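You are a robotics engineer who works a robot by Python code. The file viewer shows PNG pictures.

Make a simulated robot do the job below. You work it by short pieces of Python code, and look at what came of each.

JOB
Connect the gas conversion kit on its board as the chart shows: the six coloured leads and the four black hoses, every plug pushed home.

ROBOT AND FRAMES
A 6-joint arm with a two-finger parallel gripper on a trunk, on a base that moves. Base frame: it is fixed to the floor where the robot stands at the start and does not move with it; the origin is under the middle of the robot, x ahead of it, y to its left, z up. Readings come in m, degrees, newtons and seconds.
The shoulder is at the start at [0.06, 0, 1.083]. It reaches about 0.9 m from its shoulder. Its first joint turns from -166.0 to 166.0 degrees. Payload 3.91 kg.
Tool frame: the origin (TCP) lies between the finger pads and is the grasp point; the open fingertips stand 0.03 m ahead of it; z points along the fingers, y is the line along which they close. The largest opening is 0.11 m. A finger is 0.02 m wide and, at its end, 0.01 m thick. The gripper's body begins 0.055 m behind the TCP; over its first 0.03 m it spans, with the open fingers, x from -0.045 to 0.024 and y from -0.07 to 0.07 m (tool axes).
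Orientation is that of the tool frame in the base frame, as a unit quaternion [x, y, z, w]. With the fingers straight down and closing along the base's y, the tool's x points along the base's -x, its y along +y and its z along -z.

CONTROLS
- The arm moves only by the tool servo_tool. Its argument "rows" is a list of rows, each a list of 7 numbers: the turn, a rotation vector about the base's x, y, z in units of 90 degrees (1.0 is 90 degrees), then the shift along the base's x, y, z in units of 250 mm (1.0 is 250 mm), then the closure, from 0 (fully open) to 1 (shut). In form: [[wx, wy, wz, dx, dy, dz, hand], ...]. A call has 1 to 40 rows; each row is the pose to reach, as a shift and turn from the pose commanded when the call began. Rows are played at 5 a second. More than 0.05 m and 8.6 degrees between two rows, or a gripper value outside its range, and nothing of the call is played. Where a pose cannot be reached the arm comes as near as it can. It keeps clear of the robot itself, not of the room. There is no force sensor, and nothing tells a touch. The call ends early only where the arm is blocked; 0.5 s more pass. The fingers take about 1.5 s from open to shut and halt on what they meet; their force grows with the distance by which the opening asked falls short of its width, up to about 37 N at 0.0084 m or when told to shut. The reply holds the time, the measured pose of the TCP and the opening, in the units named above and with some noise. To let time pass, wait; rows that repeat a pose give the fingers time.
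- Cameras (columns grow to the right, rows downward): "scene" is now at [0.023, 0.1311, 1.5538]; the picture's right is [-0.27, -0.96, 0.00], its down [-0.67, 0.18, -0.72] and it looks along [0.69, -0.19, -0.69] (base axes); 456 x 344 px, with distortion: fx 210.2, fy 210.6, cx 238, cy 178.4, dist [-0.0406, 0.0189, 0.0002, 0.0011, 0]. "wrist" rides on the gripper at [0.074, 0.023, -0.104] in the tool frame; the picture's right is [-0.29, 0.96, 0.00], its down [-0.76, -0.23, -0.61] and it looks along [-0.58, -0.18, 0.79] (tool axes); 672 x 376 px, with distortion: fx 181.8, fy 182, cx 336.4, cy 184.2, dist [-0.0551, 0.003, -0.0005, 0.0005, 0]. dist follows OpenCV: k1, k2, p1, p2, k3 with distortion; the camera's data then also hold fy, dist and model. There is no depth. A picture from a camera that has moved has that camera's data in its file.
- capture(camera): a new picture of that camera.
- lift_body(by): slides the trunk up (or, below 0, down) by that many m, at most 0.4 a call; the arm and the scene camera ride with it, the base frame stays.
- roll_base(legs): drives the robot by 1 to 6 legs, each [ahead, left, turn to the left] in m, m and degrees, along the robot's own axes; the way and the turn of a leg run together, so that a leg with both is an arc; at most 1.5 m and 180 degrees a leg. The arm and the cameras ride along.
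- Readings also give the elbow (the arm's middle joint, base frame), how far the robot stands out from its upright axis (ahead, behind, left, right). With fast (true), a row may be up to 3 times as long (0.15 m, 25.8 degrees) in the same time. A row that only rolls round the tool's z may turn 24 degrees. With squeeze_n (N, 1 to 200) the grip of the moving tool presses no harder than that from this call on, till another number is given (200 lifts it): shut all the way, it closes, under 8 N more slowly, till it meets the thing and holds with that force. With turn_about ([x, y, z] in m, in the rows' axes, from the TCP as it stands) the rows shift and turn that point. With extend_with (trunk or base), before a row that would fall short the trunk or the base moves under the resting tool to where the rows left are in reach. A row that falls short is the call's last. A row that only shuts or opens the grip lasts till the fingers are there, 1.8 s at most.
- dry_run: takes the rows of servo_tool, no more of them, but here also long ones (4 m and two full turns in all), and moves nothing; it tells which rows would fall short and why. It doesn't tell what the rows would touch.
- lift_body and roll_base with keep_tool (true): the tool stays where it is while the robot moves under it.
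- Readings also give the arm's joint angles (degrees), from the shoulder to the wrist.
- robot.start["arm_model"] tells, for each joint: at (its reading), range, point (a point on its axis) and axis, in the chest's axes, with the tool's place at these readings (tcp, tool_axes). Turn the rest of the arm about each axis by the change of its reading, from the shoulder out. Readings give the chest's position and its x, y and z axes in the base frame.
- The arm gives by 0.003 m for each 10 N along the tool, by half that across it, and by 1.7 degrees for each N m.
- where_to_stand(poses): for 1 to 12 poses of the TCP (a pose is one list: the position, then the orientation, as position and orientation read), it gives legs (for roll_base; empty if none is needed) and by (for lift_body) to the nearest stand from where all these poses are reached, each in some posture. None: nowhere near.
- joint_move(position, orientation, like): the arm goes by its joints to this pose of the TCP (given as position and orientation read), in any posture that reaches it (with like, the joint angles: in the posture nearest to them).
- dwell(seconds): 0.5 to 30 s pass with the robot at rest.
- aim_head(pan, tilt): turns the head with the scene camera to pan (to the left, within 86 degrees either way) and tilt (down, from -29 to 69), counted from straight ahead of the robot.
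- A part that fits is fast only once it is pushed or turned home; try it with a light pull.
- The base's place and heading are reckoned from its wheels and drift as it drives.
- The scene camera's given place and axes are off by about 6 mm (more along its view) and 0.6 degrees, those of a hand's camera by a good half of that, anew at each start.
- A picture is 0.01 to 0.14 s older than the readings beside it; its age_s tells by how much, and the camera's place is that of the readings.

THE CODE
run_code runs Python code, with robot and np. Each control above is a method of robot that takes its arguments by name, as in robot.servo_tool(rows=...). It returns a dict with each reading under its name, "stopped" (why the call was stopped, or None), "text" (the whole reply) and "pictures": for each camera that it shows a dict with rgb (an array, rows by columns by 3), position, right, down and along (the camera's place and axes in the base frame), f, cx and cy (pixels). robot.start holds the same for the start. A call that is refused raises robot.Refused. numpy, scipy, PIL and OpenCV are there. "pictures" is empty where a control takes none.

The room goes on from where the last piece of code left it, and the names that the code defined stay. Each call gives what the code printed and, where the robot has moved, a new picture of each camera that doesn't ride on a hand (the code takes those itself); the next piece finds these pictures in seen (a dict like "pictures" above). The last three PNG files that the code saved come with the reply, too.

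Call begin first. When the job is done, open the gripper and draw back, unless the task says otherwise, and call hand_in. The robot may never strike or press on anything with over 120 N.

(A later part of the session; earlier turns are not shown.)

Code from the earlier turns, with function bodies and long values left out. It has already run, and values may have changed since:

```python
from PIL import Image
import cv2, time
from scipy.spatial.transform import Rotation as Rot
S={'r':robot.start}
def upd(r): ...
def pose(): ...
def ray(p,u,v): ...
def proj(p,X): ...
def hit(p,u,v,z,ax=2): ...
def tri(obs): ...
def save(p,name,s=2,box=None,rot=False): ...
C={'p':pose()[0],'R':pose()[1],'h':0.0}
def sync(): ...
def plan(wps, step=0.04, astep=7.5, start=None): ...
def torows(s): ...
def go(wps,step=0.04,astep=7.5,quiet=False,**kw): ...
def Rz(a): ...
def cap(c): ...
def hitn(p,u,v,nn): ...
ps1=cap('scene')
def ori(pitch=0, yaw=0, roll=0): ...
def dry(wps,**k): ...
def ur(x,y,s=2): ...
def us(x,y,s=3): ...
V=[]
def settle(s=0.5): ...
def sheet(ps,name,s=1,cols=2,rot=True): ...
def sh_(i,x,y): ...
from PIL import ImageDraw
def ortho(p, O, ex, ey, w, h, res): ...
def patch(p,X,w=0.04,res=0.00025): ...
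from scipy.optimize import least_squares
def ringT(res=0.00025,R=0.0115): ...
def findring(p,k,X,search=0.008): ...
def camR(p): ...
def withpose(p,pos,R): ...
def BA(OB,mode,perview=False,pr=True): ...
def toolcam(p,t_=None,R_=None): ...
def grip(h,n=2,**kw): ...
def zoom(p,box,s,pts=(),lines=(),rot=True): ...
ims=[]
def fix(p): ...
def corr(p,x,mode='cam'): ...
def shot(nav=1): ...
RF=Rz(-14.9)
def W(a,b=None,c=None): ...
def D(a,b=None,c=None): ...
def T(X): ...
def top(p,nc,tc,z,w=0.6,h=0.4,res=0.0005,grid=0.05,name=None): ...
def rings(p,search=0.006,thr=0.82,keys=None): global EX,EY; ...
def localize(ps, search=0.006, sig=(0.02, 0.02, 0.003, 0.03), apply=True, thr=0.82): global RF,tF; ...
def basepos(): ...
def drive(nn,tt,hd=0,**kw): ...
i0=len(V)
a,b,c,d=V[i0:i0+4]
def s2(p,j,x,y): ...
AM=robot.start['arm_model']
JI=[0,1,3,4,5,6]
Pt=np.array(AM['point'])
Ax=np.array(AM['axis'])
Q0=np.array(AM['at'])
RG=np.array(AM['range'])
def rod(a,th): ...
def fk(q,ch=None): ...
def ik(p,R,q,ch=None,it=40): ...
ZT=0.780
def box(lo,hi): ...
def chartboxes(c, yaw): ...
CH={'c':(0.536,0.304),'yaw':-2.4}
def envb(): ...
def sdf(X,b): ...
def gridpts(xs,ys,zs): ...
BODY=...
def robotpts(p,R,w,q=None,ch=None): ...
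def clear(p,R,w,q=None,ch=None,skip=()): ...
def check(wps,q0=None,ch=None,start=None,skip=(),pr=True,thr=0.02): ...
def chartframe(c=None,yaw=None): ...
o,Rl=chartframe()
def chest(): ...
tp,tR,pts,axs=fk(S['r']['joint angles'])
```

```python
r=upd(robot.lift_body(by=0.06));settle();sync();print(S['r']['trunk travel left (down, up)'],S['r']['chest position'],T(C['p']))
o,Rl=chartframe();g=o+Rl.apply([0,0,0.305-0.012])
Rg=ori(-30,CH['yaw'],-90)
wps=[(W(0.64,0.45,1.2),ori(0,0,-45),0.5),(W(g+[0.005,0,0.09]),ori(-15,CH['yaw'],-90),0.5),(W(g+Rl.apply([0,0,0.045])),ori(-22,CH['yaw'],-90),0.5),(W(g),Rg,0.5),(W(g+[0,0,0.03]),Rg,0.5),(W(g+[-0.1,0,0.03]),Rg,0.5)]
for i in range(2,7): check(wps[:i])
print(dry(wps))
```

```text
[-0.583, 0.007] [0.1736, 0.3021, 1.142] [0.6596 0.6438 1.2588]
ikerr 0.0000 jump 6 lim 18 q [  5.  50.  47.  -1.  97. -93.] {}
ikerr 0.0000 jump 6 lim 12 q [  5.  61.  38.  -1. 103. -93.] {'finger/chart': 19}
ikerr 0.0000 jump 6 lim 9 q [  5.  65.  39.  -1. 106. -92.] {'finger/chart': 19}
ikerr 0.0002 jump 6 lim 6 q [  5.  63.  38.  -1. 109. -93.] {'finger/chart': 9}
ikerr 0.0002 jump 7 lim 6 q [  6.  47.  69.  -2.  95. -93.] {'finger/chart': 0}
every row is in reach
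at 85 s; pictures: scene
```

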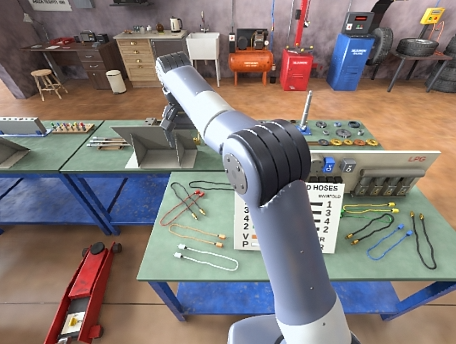

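```python
go(wps[:3]);settle();p=shot()
def drawl(p,lines,s=2,box=(0,0,672,376),pts=()):
    ls=[]
    for L,c in lines:
        L=np.array(L);X=np.vstack([np.linspace(L[i],L[i+1],20) for i in range(len(L)-1)]);X=np.array([W(x) for x in X])
        Y=X-p['position'];ok=(Y@p['along'])>0.35*np.linalg.norm(Y,axis=1)
        if ok.sum()>1: ls.append((proj(p,X[ok]),c))
    return zoom(p,box,s,lines=ls,pts=[(proj(p,W(x))[0],c) for x,c in pts])
def chartlines():
    o,Rl=chartframe();Rr=Rz(CH['yaw'])
    return [([o+Rl.apply([0,a,b]) for a,b in[(.21,0),(.21,.305),(-.21,.305),(-.21,0),(.21,0)]],(255,0,0)),([o+Rr.apply([b,a,0.002]) for a,b in[(.21,0),(.21,.19),(-.21,.19),(-.21,0)]],(0,0,255))]
drawl(p,chartlines()).save('w.png')
```

```text
t=88 p [0.7494 0.0901 1.0727] err mm [-2.7 -3.5 -1.5] deg [ 0.  -0.2  0.1] w 0.055 J [5.2, 60.7, 0.0, 38.0, -1.1, 103.1, -93.0]
at 89 s; pictures: scene, w.png
```

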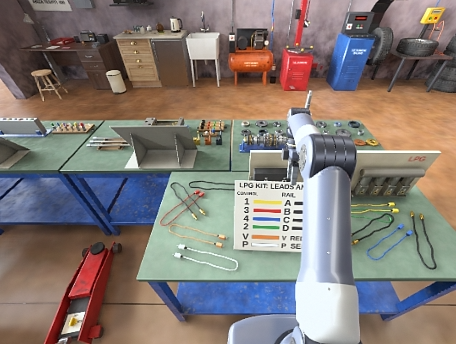

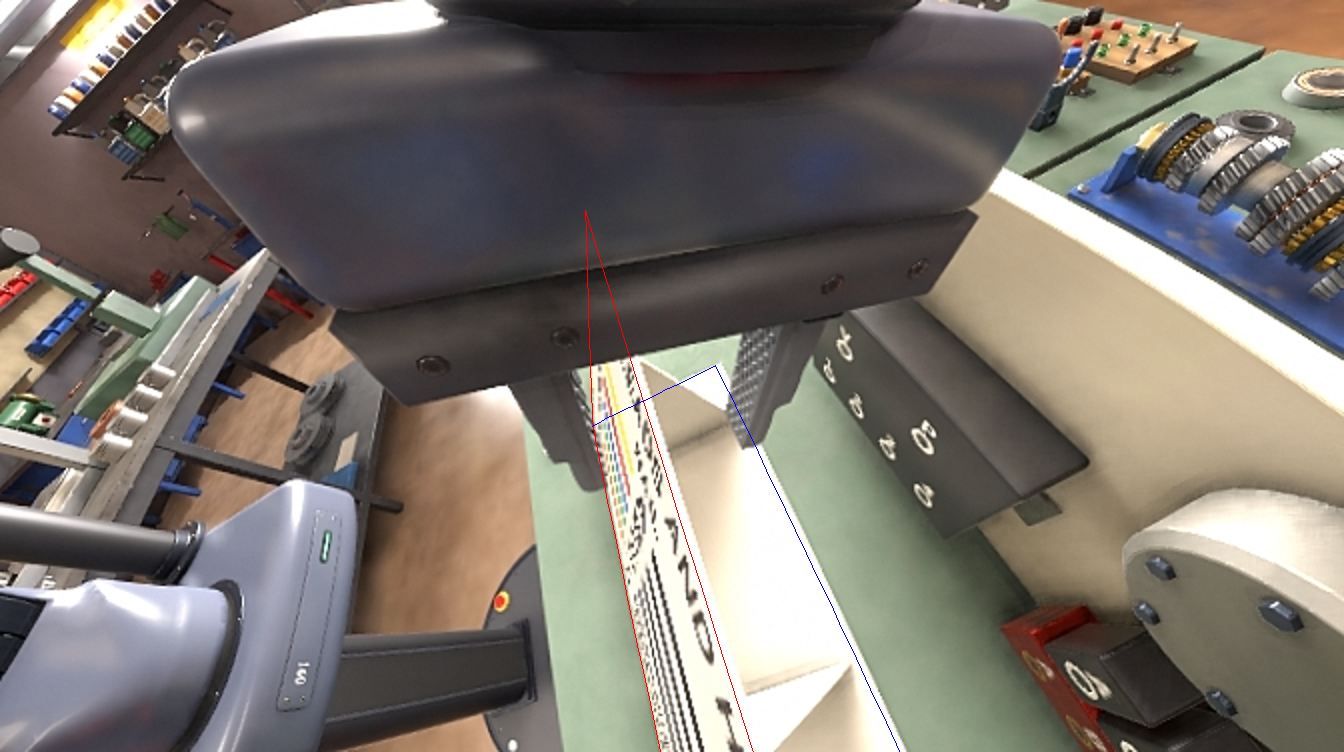

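```python
CH0=dict(CH)
sync()
g=o+Rl.apply([0.003,0,0.305-0.012])
go([(W(g),Rg,0.6,0.02)]);settle();sync();go([(W(g),Rg,0.8)]);settle();p1=shot()
box_=(250,0,450,200)
drawl(p1,chartlines(),4,box_).save('w.png')
```

```text
t=90 p [0.7328 0.1003 1.0361] err mm [-0.3  0.8  2.4] deg [-0.   0.2  0.3] w 0.0441 J [4.7, 65.4, 0.0, 38.0, -1.3, 106.7, -92.5]
t=92 p [0.7341 0.1003 1.0334] err mm [ 1.   0.8 -0.3] deg [-0.1  0.3 -0.3] w 0.0221 J [4.8, 65.6, 0.0, 37.9, -1.2, 106.6, -92.1]
at 92 s; pictures: scene, w.png
```

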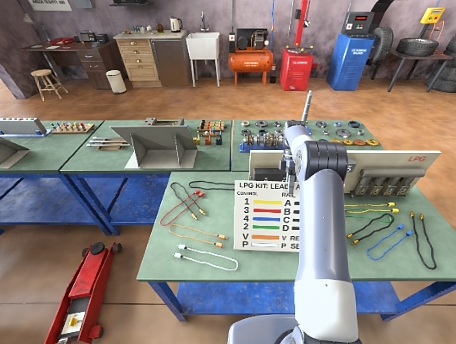

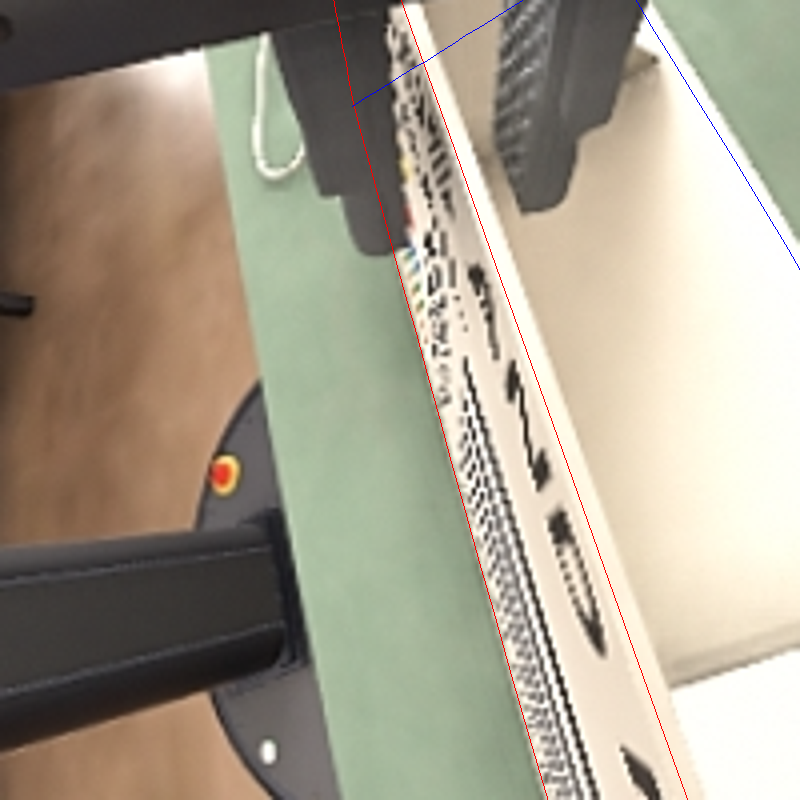

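```python
go([(None,None,0.9),(None,None,1.0),(None,None,1.0),(None,None,1.0)]);settle();p2=shot();s2_=cap('scene')
go([(C['p']+[0,0,0.008],None,1.0,0.002)]);settle();p3=shot();s3_=cap('scene')
a=np.hstack([np.array(zoom(q,box_,3)) for q in (p2,p3)]);Image.fromarray(a).save('w.png')
a=np.hstack([np.array(zoom(q,(220,160,310,270),7,rot=False)) for q in (s2_,s3_)]);Image.fromarray(a).save('s.png')
```

```text
t=94 p [0.7344 0.0992 1.0331] err mm [ 1.3 -0.3 -0.6] deg [ 0.   0.  -0.2] w 0.0026 J [4.8, 65.6, 0.0, 37.7, -1.2, 106.6, -92.1]
t=95 p [0.7343 0.0987 1.0423] err mm [ 1.2 -0.8  0.6] deg [-0.1 -0.2 -0.2] w 0.0026 J [4.7, 65.0, 0.0, 37.6, -1.2, 107.1, -92.1]
at 96 s; pictures: scene, w.png, s.png
```

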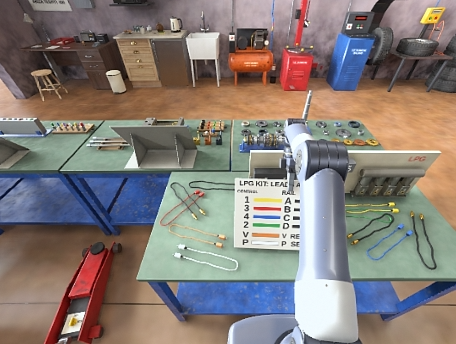

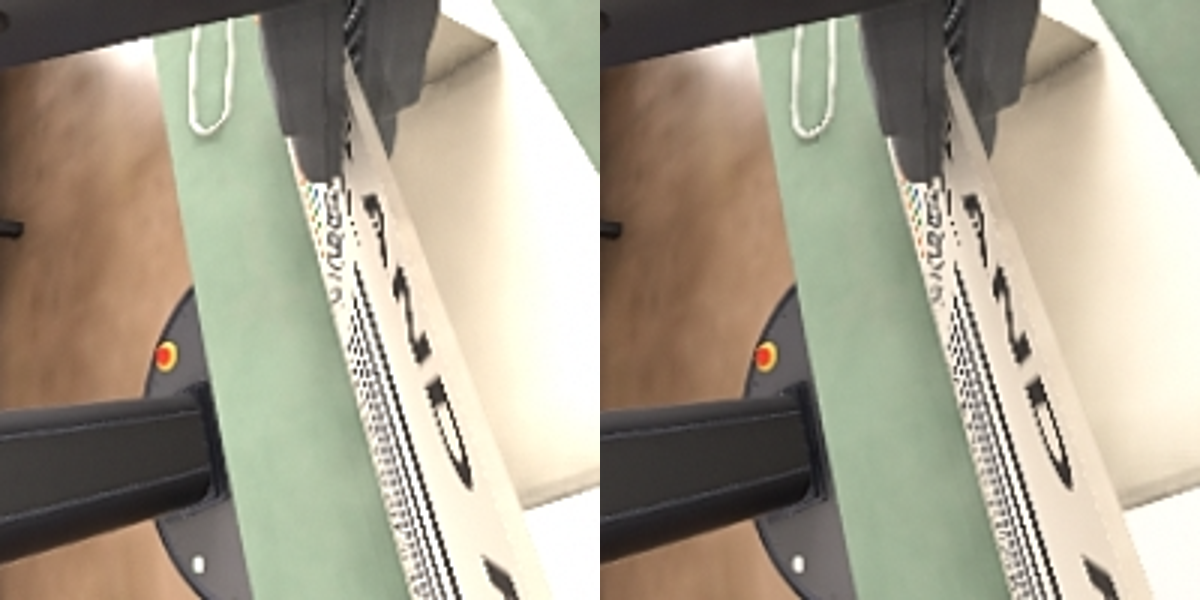

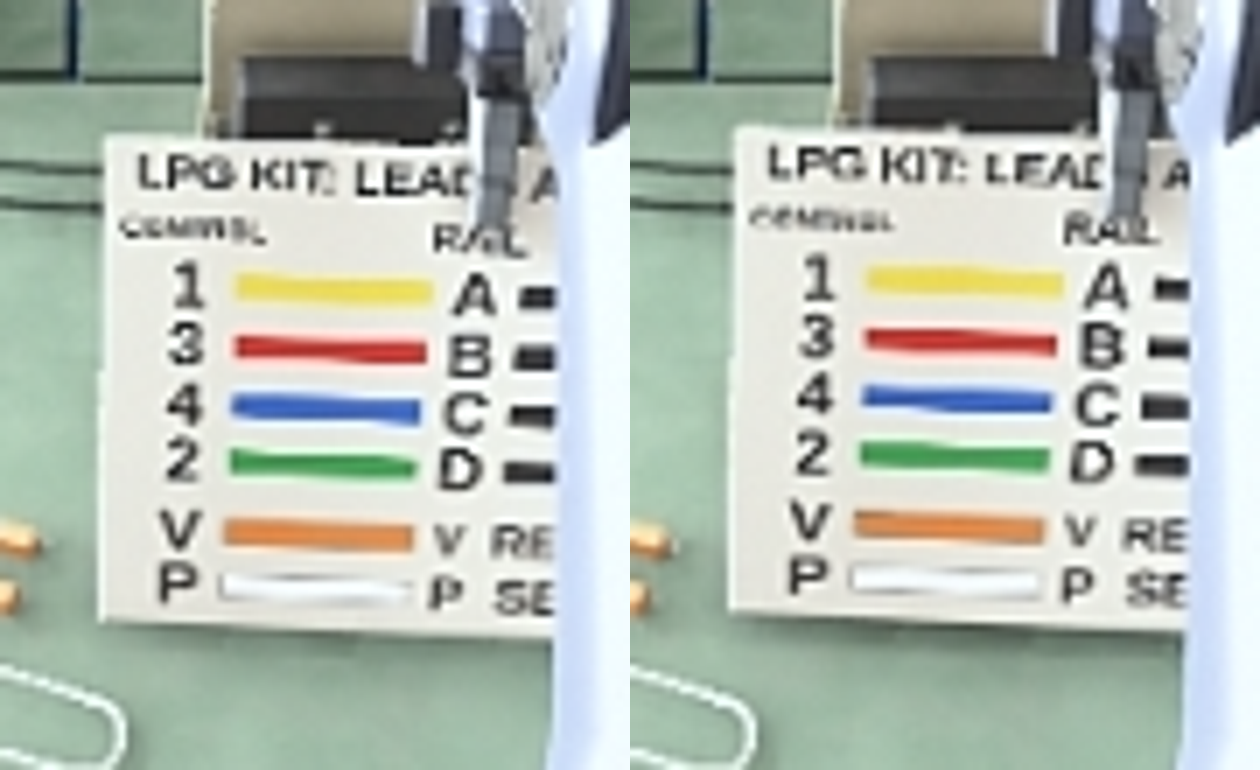

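```python
gz=T(C['p'])[2]-0.008   # grip height when it stands
G0=T(C['p'])-[0,0,0.008];print(G0)
dd=np.array([-0.13,-0.035,0])
wps=[(W(G0+[0,0,0.022]),None,1.0,0.01),(W(G0+dd+[0,0,0.022]),None,1.0,0.015),(W(G0+dd+[0,0,0.006]),None,1.0,0.008)]
CH['c']=None;check(wps)
go(wps);settle();p=shot();save(p,'w.png',2,rot=True)
```

```text
[0.685  0.2978 1.0322]
ikerr 0.0001 jump 5 lim 7 q [ 10.  46.  75.  -4.  89. -96.] {}
t=99 p [0.6012 0.0989 1.0387] err mm [ 2.7 -0.6 -1. ] deg [-0.1 -0.2 -0.2] w 0.0026 J [9.7, 46.0, 0.0, 74.7, -3.6, 88.8, -95.9]
at 99 s; pictures: scene, w.png
```

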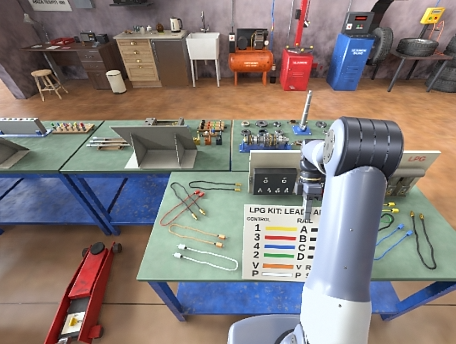

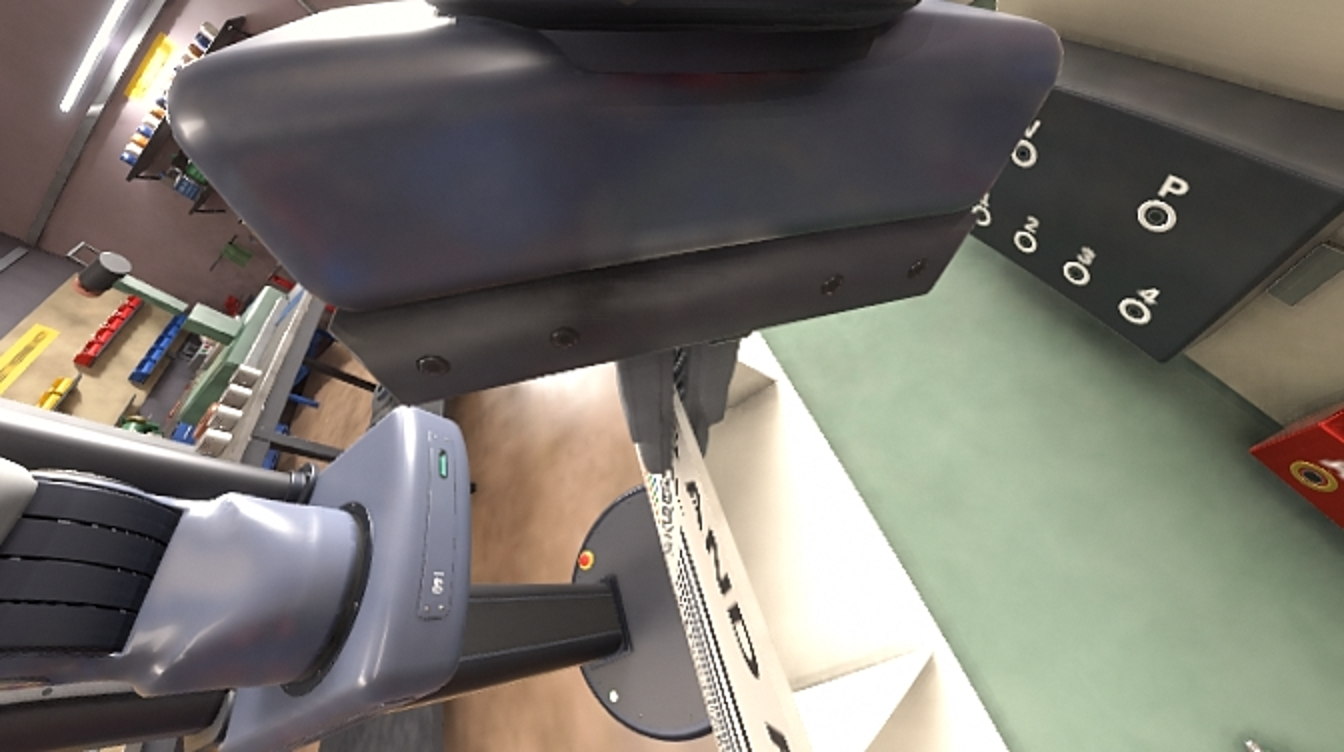

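```python
go([(W(G0+dd+[0,0,-0.0005]),None,1.0,0.002)]);settle()
go([(None,None,0.9),(None,None,0.75),(None,None,0.6)])
CH['c']=(CH0['c'][0]+dd[0],CH0['c'][1]+dd[1]);o,Rl=chartframe()
go([(W(G0+dd+Rl.apply([0,0,0.075])),None,0.6,0.02)]);settle();p=shot()
drawl(p,chartlines()).save('w.png')
localize([p],0.012,apply=False)
```

```text
t=100 p [0.602  0.0993 1.0339] err mm [ 3.5 -0.2  0.7] deg [-0.1 -0.  -0.3] w 0.0026 J [9.7, 46.7, 0.0, 74.8, -3.6, 88.3, -95.9]
t=102 p [0.6004 0.1    1.0314] err mm [ 1.9  0.5 -1.8] deg [-0.1  0.3 -0.3] w 0.0437 J [9.7, 46.9, 0.0, 74.7, -3.7, 88.3, -95.9]
t=104 p [0.6363 0.0899 1.0963] err mm [ 2.1  1.7 -2.3] deg [-0.1  0.3 -0.3] w 0.0437 J [9.2, 46.7, 0.0, 62.5, -3.5, 100.8, -96.2]
loc: 7 rings d mm [ 1.   1.  -0.9] yaw -0.09 rms 0.14
at 104 s; pictures: scene, w.png
```

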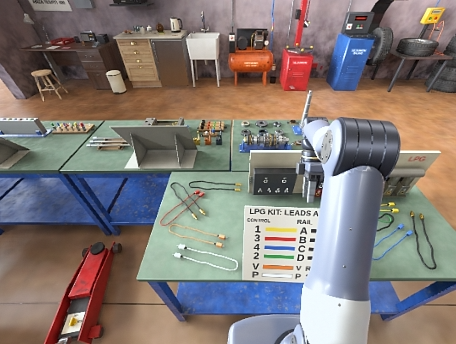

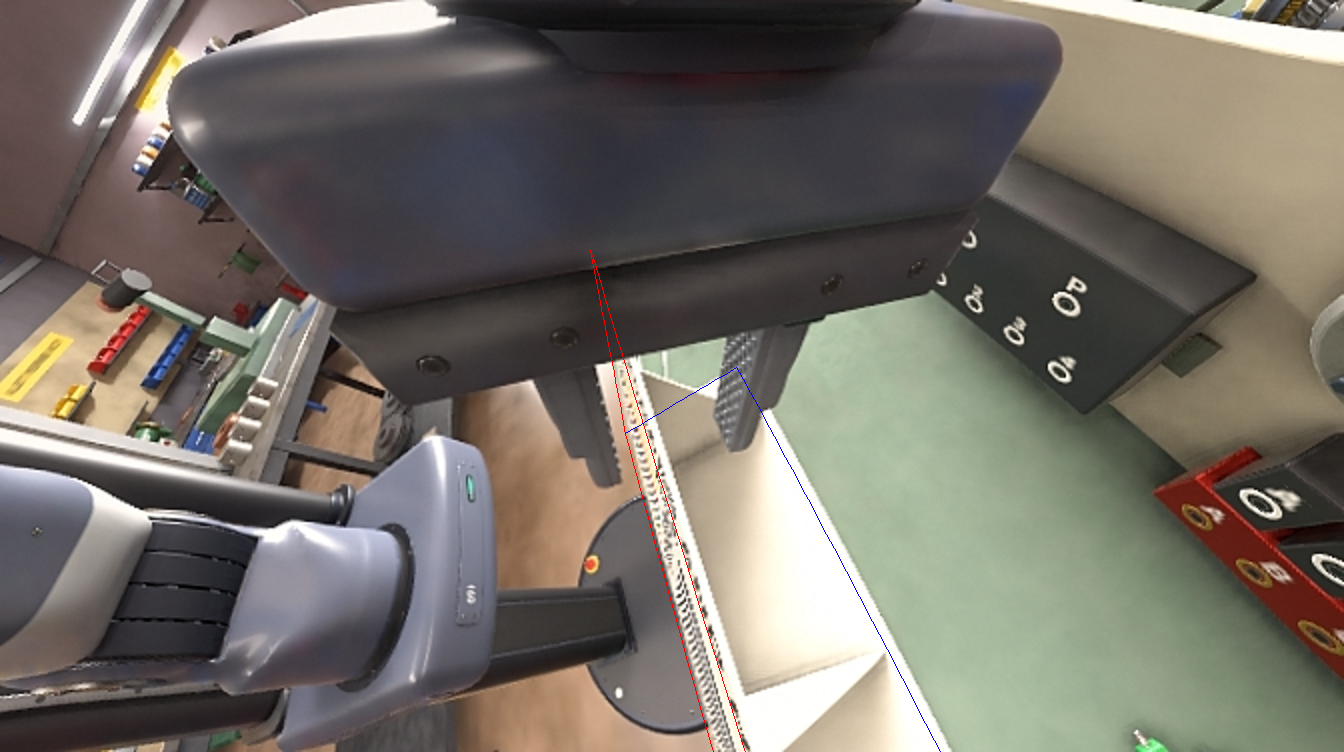

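```python
def safe(wps,thr=0.012,skip=(),**kw):
    c=check(wps,skip=skip,pr=False)
    m=min(c['mn'].values())
    if c['bad']>0.002 or c['jump']>30 or m<thr or c['lim']<1:
        print('NOT SAFE ikerr %.4f jump %.0f lim %.0f'%(c['bad'],c['jump'],c['lim']),c['q'][JI].round(0),c['low']);raise RuntimeError('unsafe')
    return go(wps,**kw)
safe([(W(0.58,0.24,1.2),ori(0,0,-60),0.6),(W(0.55,0.2,1.2),ori(15,0,0),0.6)])
drive(0.09,-0.2)
safe([(W(0.66,-0.33,0.95),ori(25,-15,0),0.6)]);settle();p=shot();i0=len(V)-1
localize([p],0.02);localize([p]);save(p,'w.png',2,rot=True)
```

```text
t=108 p [0.5787 0.0403 1.2001] err mm [ 1.3  0.1 -1.3] deg [-0.1 -0.3 -0. ] w 0.0437 J [22.9, 13.3, 0.0, 89.6, 6.6, 63.1, -25.1]
base (array([ 0.086 , -0.2019]), np.float64(-0.146470388240294)) None tcp [ 0.5466 -0.3502  1.1994]
t=114 p [ 0.5444 -0.5001  0.9508] err mm [-1.5  0.1 -0.6] deg [0.  0.1 0.1] w 0.0437 J [13.5, 47.0, 0.0, 92.4, -1.8, 15.6, 2.9]
loc: 3 rings d mm [-1.7 -0.1 -1.2] yaw -0.22 rms 0.03
loc: 4 rings d mm [ 0.3  0.1 -0.2] yaw 0.05 rms 0.03
at 115 s; pictures: scene, w.png
```

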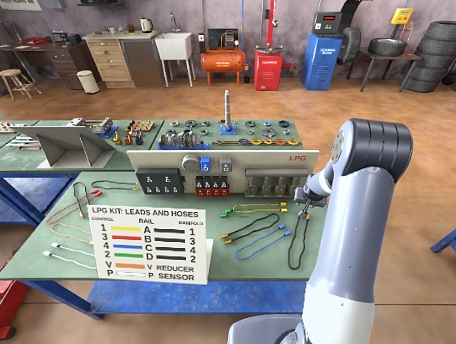

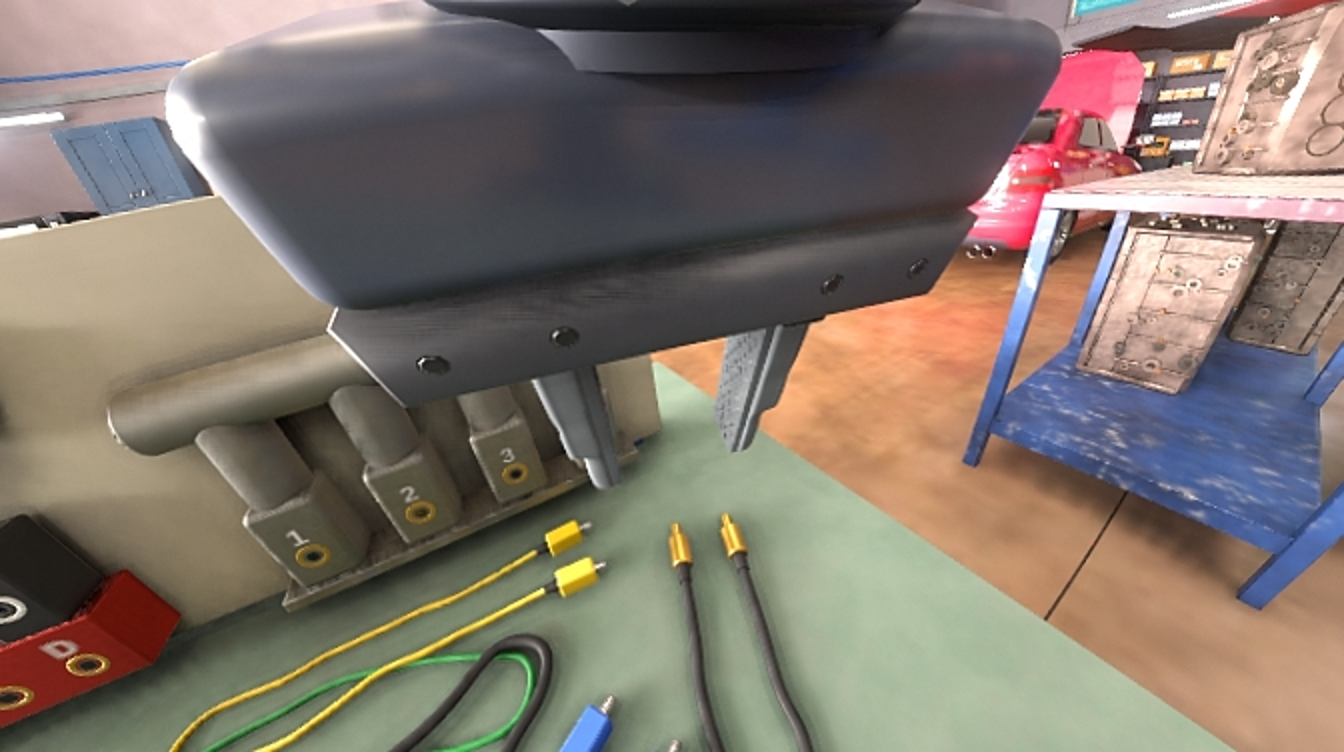

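```python
for pp,o in [((0.74,-0.35,0.85),(10,-20,0)),((0.73,-0.33,0.85),(5,70,0)),((0.72,-0.36,0.85),(10,-90,0)),((0.72,-0.3,0.85),(25,0,0))]:
    safe([(W(pp),ori(*o),0.0)]);settle();shot(3)
ps=V[-4:]
localize(V[i0:])
ims=[top(p,0.74,-0.33,0.787,0.16,0.12,0.00025,grid=0.01) for p in ps]
Image.fromarray(np.vstack([np.hstack(ims[:2]),np.hstack(ims[2:])])).save('w.png')
sheet(ps,'w2.png')
```

```text
t=116 p [ 0.6165 -0.5396  0.8496] err mm [ 0.2  0.  -0.4] deg [-0.   0.1  0.1] w 0.11 J [13.4, 70.9, 0.0, 58.5, -1.7, 40.8, 7.8]
NOT SAFE ikerr 0.0001 jump 6 lim 45 [ 14.  73.  53.   6.  53. -87.] {'body/parts': 11}
Traceback (most recent call last):
  File "code36", line 3, in <module>
    safe([(W(pp),ori(*o),0.0)]);settle();shot(3)
    ~~~~^^^^^^^^^^^^^^^^^^^^^^^
  File "code35", line 6, in safe
    print('NOT SAFE ikerr %.4f jump %.0f lim %.0f'%(c['bad'],c['jump'],c['lim']),c['q'][JI].round(0),c['low']);raise RuntimeError('unsafe')
                                                                                                               ^^^^^^^^^^^^^^^^^^^^^^^^^^^^
RuntimeError: unsafe
at 117 s; pictures: scene
```

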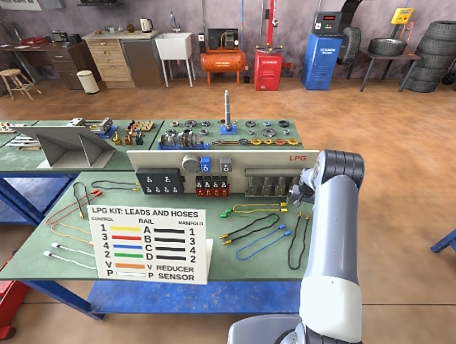

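```python
for pp,o in [((0.71,-0.33,0.85),(5,70,0)),((0.70,-0.36,0.85),(10,-90,0)),((0.72,-0.3,0.85),(25,0,0))]:
    safe([(W(pp),ori(*o),0.0)]);settle();shot(3)
ps=V[-4:]
localize(V[i0:])
ims=[top(p,0.74,-0.33,0.787,0.16,0.12,0.00025,grid=0.01) for p in ps]
Image.fromarray(np.vstack([np.hstack(ims[:2]),np.hstack(ims[2:])])).save('w.png')
sheet(ps,'w2.png')
```

```text
t=120 p [ 0.591  -0.5127  0.8511] err mm [-1.6 -0.3  1.1] deg [0.4 0.4 0.1] w 0.11 J [14.4, 70.6, 0.0, 58.7, 6.7, 50.7, -88.6]
t=125 p [ 0.5753 -0.5392  0.8502] err mm [ 0.3 -0.5  0.2] deg [ 0.   0.1 -0.1] w 0.11 J [12.2, 69.8, 0.0, 61.2, -13.4, 47.8, 86.9]
t=128 p [ 0.6074 -0.4877  0.8518] err mm [-2.7 -1.6  1.8] deg [-0.1  0.1  0.2] w 0.11 J [11.2, 64.7, 0.0, 78.5, 21.1, 13.0, -30.9]
loc: 8 rings d mm [ 0.6  0.7 -0.6] yaw 0.13 rms 0.45
at 129 s; pictures: scene, w.png, w2.png
```

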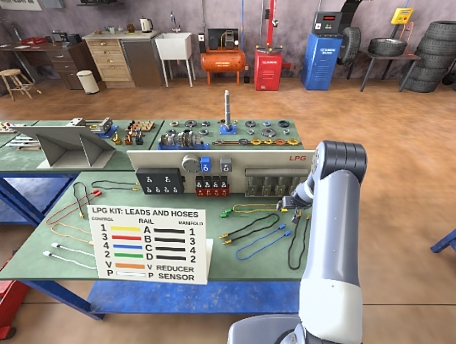

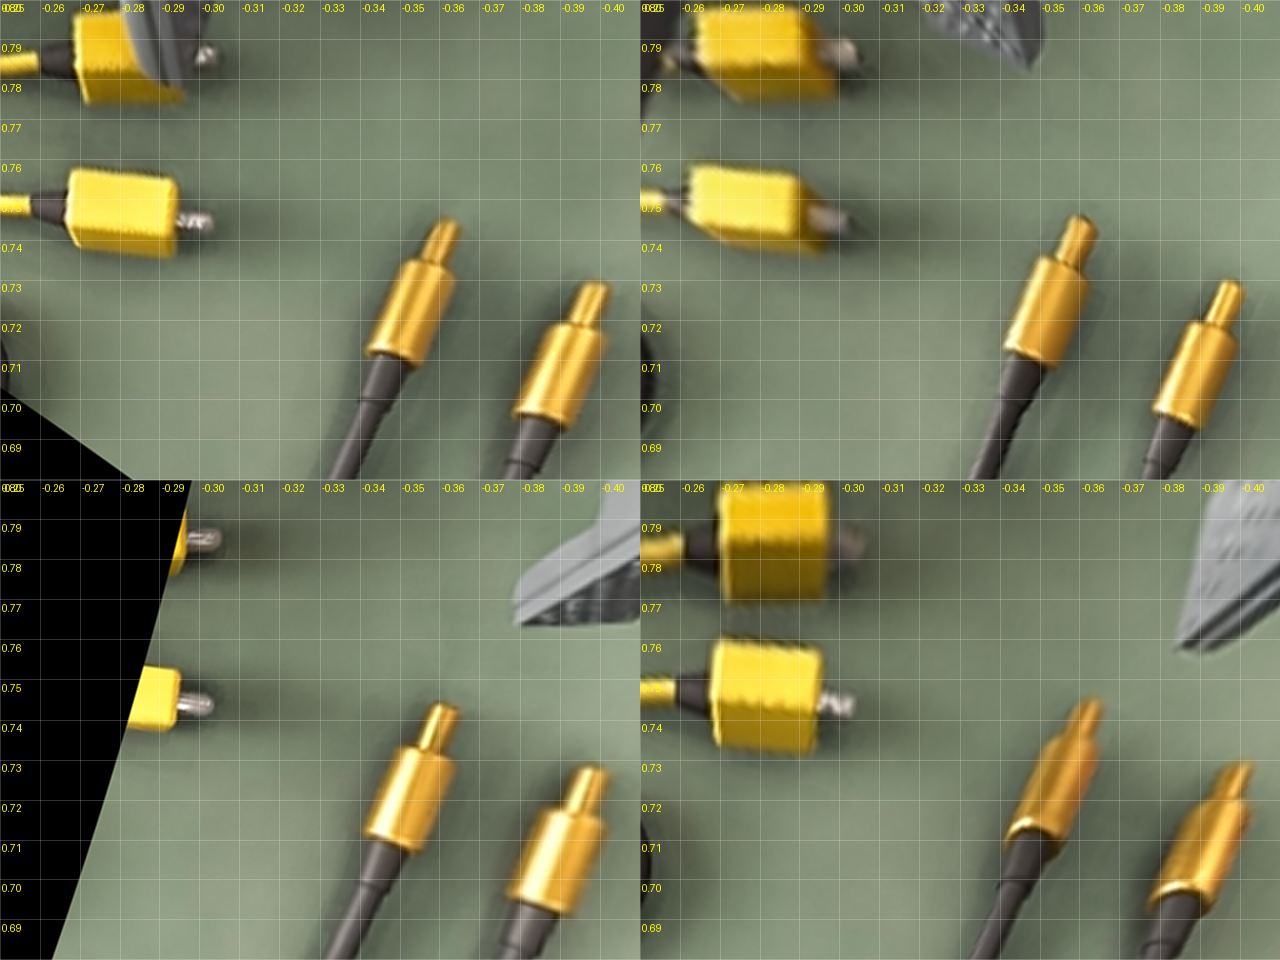

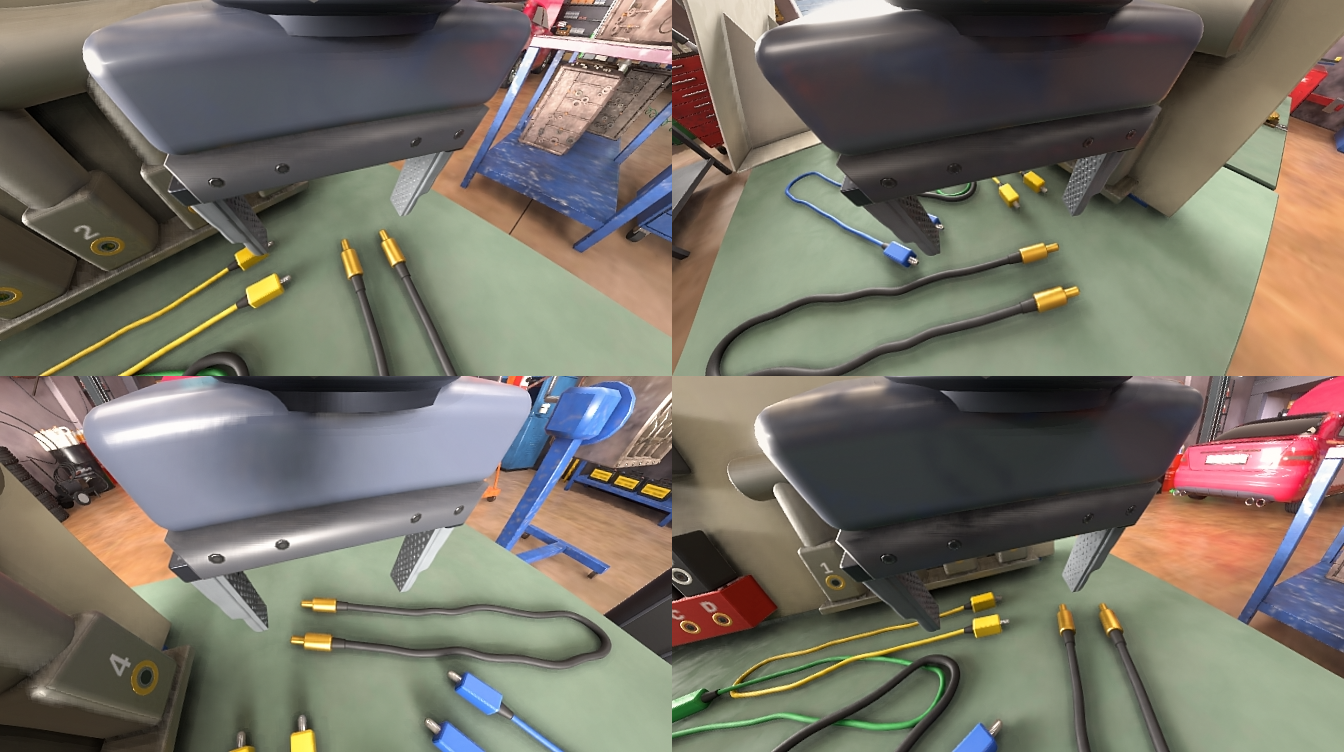

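```python
ang=np.linspace(0,2*np.pi,24,endpoint=False)
def cyl(x0,x1,r0,r1=None):
    r1=r0 if r1 is None else r1
    return np.vstack([np.c_[np.full(24,x),r*np.cos(ang),r*np.sin(ang)] for x,r in((x0,r0),(x1,r1))])
def rbox(L,hw,hh,c=0.0008):
    return np.vstack([gridpts([-L,0],[-hw+c,hw-c],[-hh+c,hh-c]),gridpts([-L+c,-c],[-hw,hw],[-hh+c,hh-c]),gridpts([-L+c,-c],[-hw+c,hw-c],[-hh,hh])])
DIM={'hose':[0.024,0.0065,0.011,0.003],'lead':[0.026,0.007,0.007,0.009]}
def model(kind,d=None):
    d=DIM[kind] if d is None else d
    if kind=='hose': return [cyl(-d[0],0,d[1]),cyl(0,d[2],d[3])],[cyl(-d[0]-0.013,-d[0],0.0045,0.0055)]
    return [rbox(d[0],d[1],d[2])],[cyl(-d[0]-0.011,-d[0],0.003,0.005),cyl(0,d[3],0.003),cyl(-d[0]-0.03,-d[0]-0.011,0.004)]
def score(im,col):
    im=im.astype(np.float32);R,G,B=im[...,0],im[...,1],im[...,2];s=R+G+B+30
    if col=='brass': return ((R-G)/s+0.5*(R-B)/s+0.03)/0.13
    if col=='yellow': return (((R+G)/2-B)/s-0.05)/0.20
    if col=='green': return ((G-R)/s-0.07)/0.16
    if col=='blue': return ((B-G)/s+0.04)/0.16
    if col=='red': return ((R-G)/s+0.04)/0.24
    if col=='orange': return ((R-G)/s+0.04)/0.14
    if col=='white':
        return np.minimum(((np.minimum(R,B)-G)/s+0.04)/0.035,(s/3-70)/40)
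UP=3
def fingerparts(w):
    P=[]
    for s in(-1,1):
        P.append(gridpts([-.0105,.0105],[s*(w/2+.0003),s*(w/2+.009)],[.0305,0.0]));P.append(gridpts([-.011,.011],[s*(w/2+.0003),s*(w/2+.016)],[.016,-.055]))
    P.append(gridpts([-.045,.024],[-.07,.07],[-.054,-.085]))
    return P
def rast(p,parts,b):
    m=np.zeros(((b[3]-b[1])*UP,(b[2]-b[0])*UP),np.uint8)
    for X in parts:
        uv=((proj(p,X)-[b[0],b[1]]+0.5)*UP-0.5)*16
        cv2.fillConvexPoly(m,cv2.convexHull(np.clip(uv,-3e5,3e5).astype(np.int32)),255,cv2.LINE_AA,4)
    return m.astype(np.float32)/255
def Rplug(yaw,pit=0,roll=0): return Rot.from_euler('ZYX',[yaw,-pit,roll],degrees=True)
def prep(p,kind,col,X,R,m=9):
    fg,dc=model(kind);uv=proj(p,X+R.apply(np.vstack(fg)))
    b=[int(max(0,uv[:,0].min()-m)),int(max(0,uv[:,1].min()-m)),int(min(672,uv[:,0].max()+m+1)),int(min(376,uv[:,1].max()+m+1))]
    if b[2]-b[0]<8 or b[3]-b[1]<8: return None
    im=cv2.resize(p['rgb'][b[1]:b[3],b[0]:b[2]],None,fx=UP,fy=UP,interpolation=cv2.INTER_CUBIC)
    f=np.clip((score(im,col)-0.5)*2.5+0.5,0,1)
    care=1-cv2.dilate(rast(toolcam(p),fingerparts(p['w']),b),np.ones((3,3)))
    return dict(p=p,b=b,im=im,f=f,care=care)
def fitsil(items,kind,posefn,x0,prior=None,blurs=(4,1.5),dims=None):
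    x=np.array(x0,float)
    for sg in blurs:
        X,R=posefn(x);dc=model(kind)[1]
        for it in items:
            it['c2']=it['care']*(1-rast(it['p'],[X+R.apply(a) for a in dc],it['b']))
            near=cv2.dilate(rast(it['p'],[X+R.apply(a) for a in model(kind)[0]],it['b']),np.ones((int(sg*5)+7,)*2))
            it['c2']*=near
        def res(x):
            X,R=posefn(x);fg=model(kind,None if dims is None else x[dims:]*1e-3)[0];out=[]
            for it in items:
                m=rast(it['p'],[X+R.apply(a) for a in fg],it['b'])
                out.append(cv2.GaussianBlur((m-it['f'])*it['c2'],(0,0),sg)[::2,::2].ravel())
            if prior is not None: out.append(prior(x))
            return np.concatenate(out)
        def jac(x):
            return np.stack([(res(x+e*0.25)-res(x-e*0.25))/0.5 for e in np.eye(len(x))],1)
        s=least_squares(res,x,jac,max_nfev=14,xtol=1e-4);x=s.x
    return x,float(np.sqrt(2*s.cost/len(items)))
def showfit(items,kind,X,R,d=None,sz=300):
    ims=[]
    for it in items:
        k=sz/max(it['im'].shape[:2]);row=[]
        for src in (it['im'],(np.dstack([it['f']*it['c2'],it['f'],0.4*it['c2']])*200).astype(np.uint8)):
            im=cv2.resize(src,None,fx=k,fy=k,interpolation=cv2.INTER_CUBIC);fg,dc=model(kind,d)
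            for a in fg+(dc[1:2] if kind=='lead' else []):
                uv=((proj(it['p'],X+R.apply(a))-it['b'][:2]+0.5)*UP*k-0.5)*16
                cv2.polylines(im,[cv2.convexHull(uv.astype(np.int32))],True,(255,0,255),1,cv2.LINE_AA,4)
            o=np.zeros((sz,sz,3),np.uint8);o[:im.shape[0],:im.shape[1]]=im[:sz,:sz];row.append(o[::-1,::-1])
        ims.append(np.vstack(row))
    return np.hstack(ims)
def tablepose(x): return W(x[:3]*1e-3),RF*Rplug(x[3],x[4])
outs=[]
for kind,col,x0 in [('hose','brass',[733,-357,787,-22,0]),('hose','brass',[718,-395,787,-22,0]),('lead','yellow',[744,-293,787,-95,0])]:
    x0=np.array(x0,float);its=[i for i in [prep(p,kind,col,*tablepose(x0)) for p in ps] if i]
    x,c=fitsil(its,kind,tablepose,np.r_[x0,np.array(DIM[kind])*1000],dims=5,prior=lambda x:(x[5:]-np.array(DIM[kind])*1000)*0.3)
    print(kind,x.round(2),c);outs.append(showfit(its,kind,*tablepose(x),x[5:]*1e-3))
Image.fromarray(outs[0]).save('w.png');Image.fromarray(outs[2]).save('w2.png')
```

```text
hose [ 731.1  -356.63  787.59  -22.69   -1.31   23.26    7.9    12.62    4.25] 5.862962928713882
hose [ 715.92 -393.46  787.63  -23.36   -1.68   23.61    7.86   12.56    4.28] 5.739744926082206
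lead [ 744.54 -294.26  786.76  -98.04    1.08   25.93    7.16    7.12    9.  ] 4.85070963550967
at 129 s; pictures: w.png, w2.png
```

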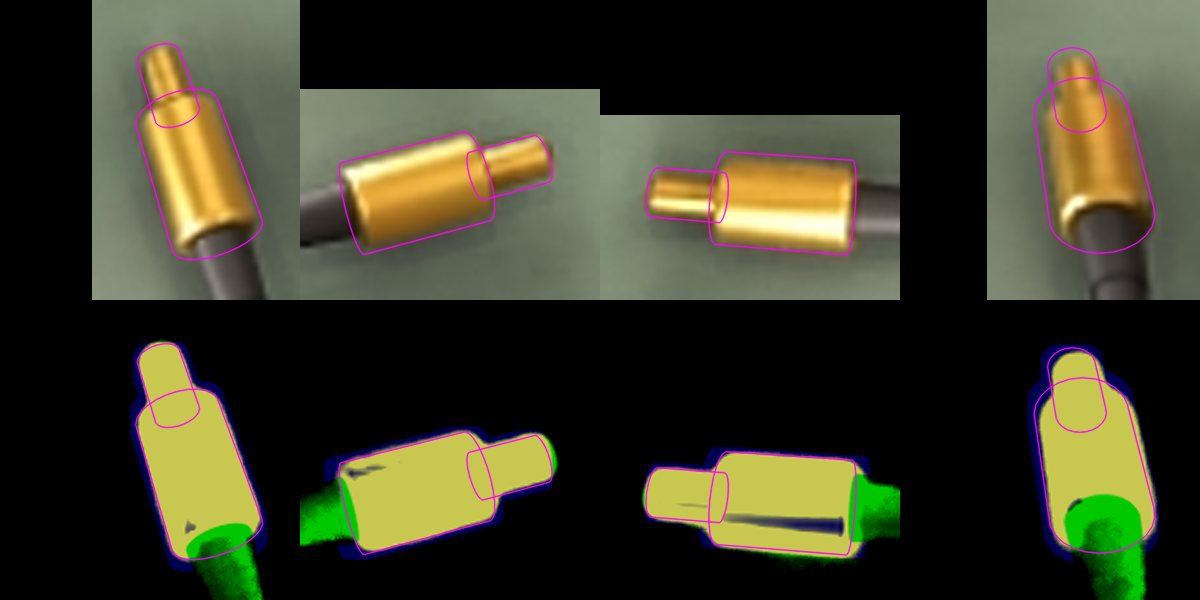

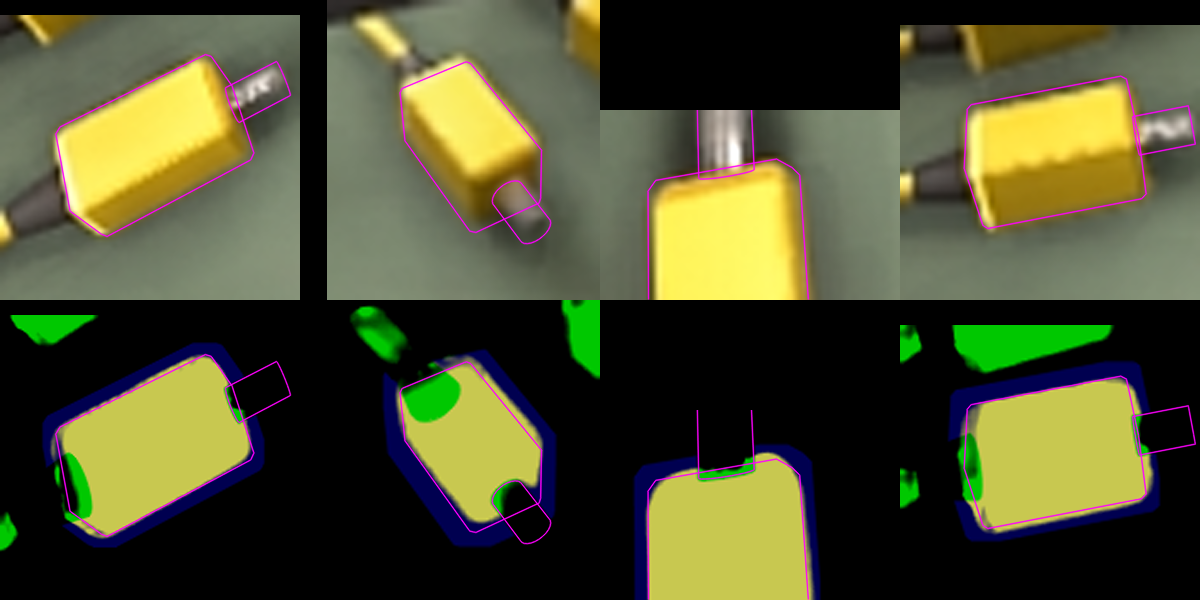

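```python
_score=score
def score(im,col):
    if col=='brass':
        im=im.astype(np.float32);R,G,B=im[...,0],im[...,1],im[...,2];s=R+G+B+30
        f=np.maximum(((R-B)/s-0.02)/0.26,np.minimum((s/3-150)/110,(R-G+12)/16))
        return f
    return _score(im,col)
outs=[]
for kind,col,x0 in [('hose','brass',[733,-357,787,-22,0]),('hose','brass',[718,-395,787,-22,0])]:
    x0=np.array(x0,float);its=[i for i in [prep(p,kind,col,*tablepose(x0)) for p in ps] if i]
    x,c=fitsil(its,kind,tablepose,np.r_[x0,np.array(DIM[kind])*1000],dims=5,prior=lambda x:(x[5:]-np.array(DIM[kind])*1000)*0.3)
    print(kind,x.round(2),c);outs.append(showfit(its,kind,*tablepose(x),x[5:]*1e-3))
Image.fromarray(outs[0]).save('w.png')
# front views at the plane of the sockets
def front(p,nn,tc,zc,w,h,res,grid=0.02):
    im=Image.fromarray(ortho(p,W(nn,tc,zc),D(0,-1,0),D(0,0,-1),w,h,res));d=ImageDraw.Draw(im,'RGBA')
    for tt in np.arange(np.ceil((tc-w/2)/grid),np.floor((tc+w/2)/grid)+1)*grid:
        x=(tc-tt)/res+im.width/2;d.line([x,0,x,im.height],fill=(255,255,255,50));d.text((x+2,2),'%.2f'%tt,fill=(255,255,0))
    for zz in np.arange(np.ceil((zc-h/2)/grid),np.floor((zc+h/2)/grid)+1)*grid:
        y=(zc-zz)/res+im.height/2;d.line([0,y,im.width,y],fill=(255,255,255,50));d.text((2,y+2),'%.2f'%zz,fill=(255,255,0))
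    return im
print(len(V),[i for i,p in enumerate(V) if p is p1])
a=[front(V[i],0.824,0.14,0.98,0.2,0.16,0.0005) for i in (0,15,21)]
b=[front(V[i],0.824,-0.15,0.9,0.2,0.24,0.0005) for i in (0,14,i0)]
Image.fromarray(np.vstack([np.hstack(a),np.hstack(b)])).save('w2.png')
```

```text
hose [ 731.1  -356.7   787.21  -22.43   -0.79   22.56    7.11   12.6     3.57] 4.679954643463416
hose [ 715.81 -393.41  787.56  -23.34   -1.84   22.68    7.14   12.35    3.65] 4.545303959687424
36 [26]
at 129 s; pictures: w.png, w2.png
```

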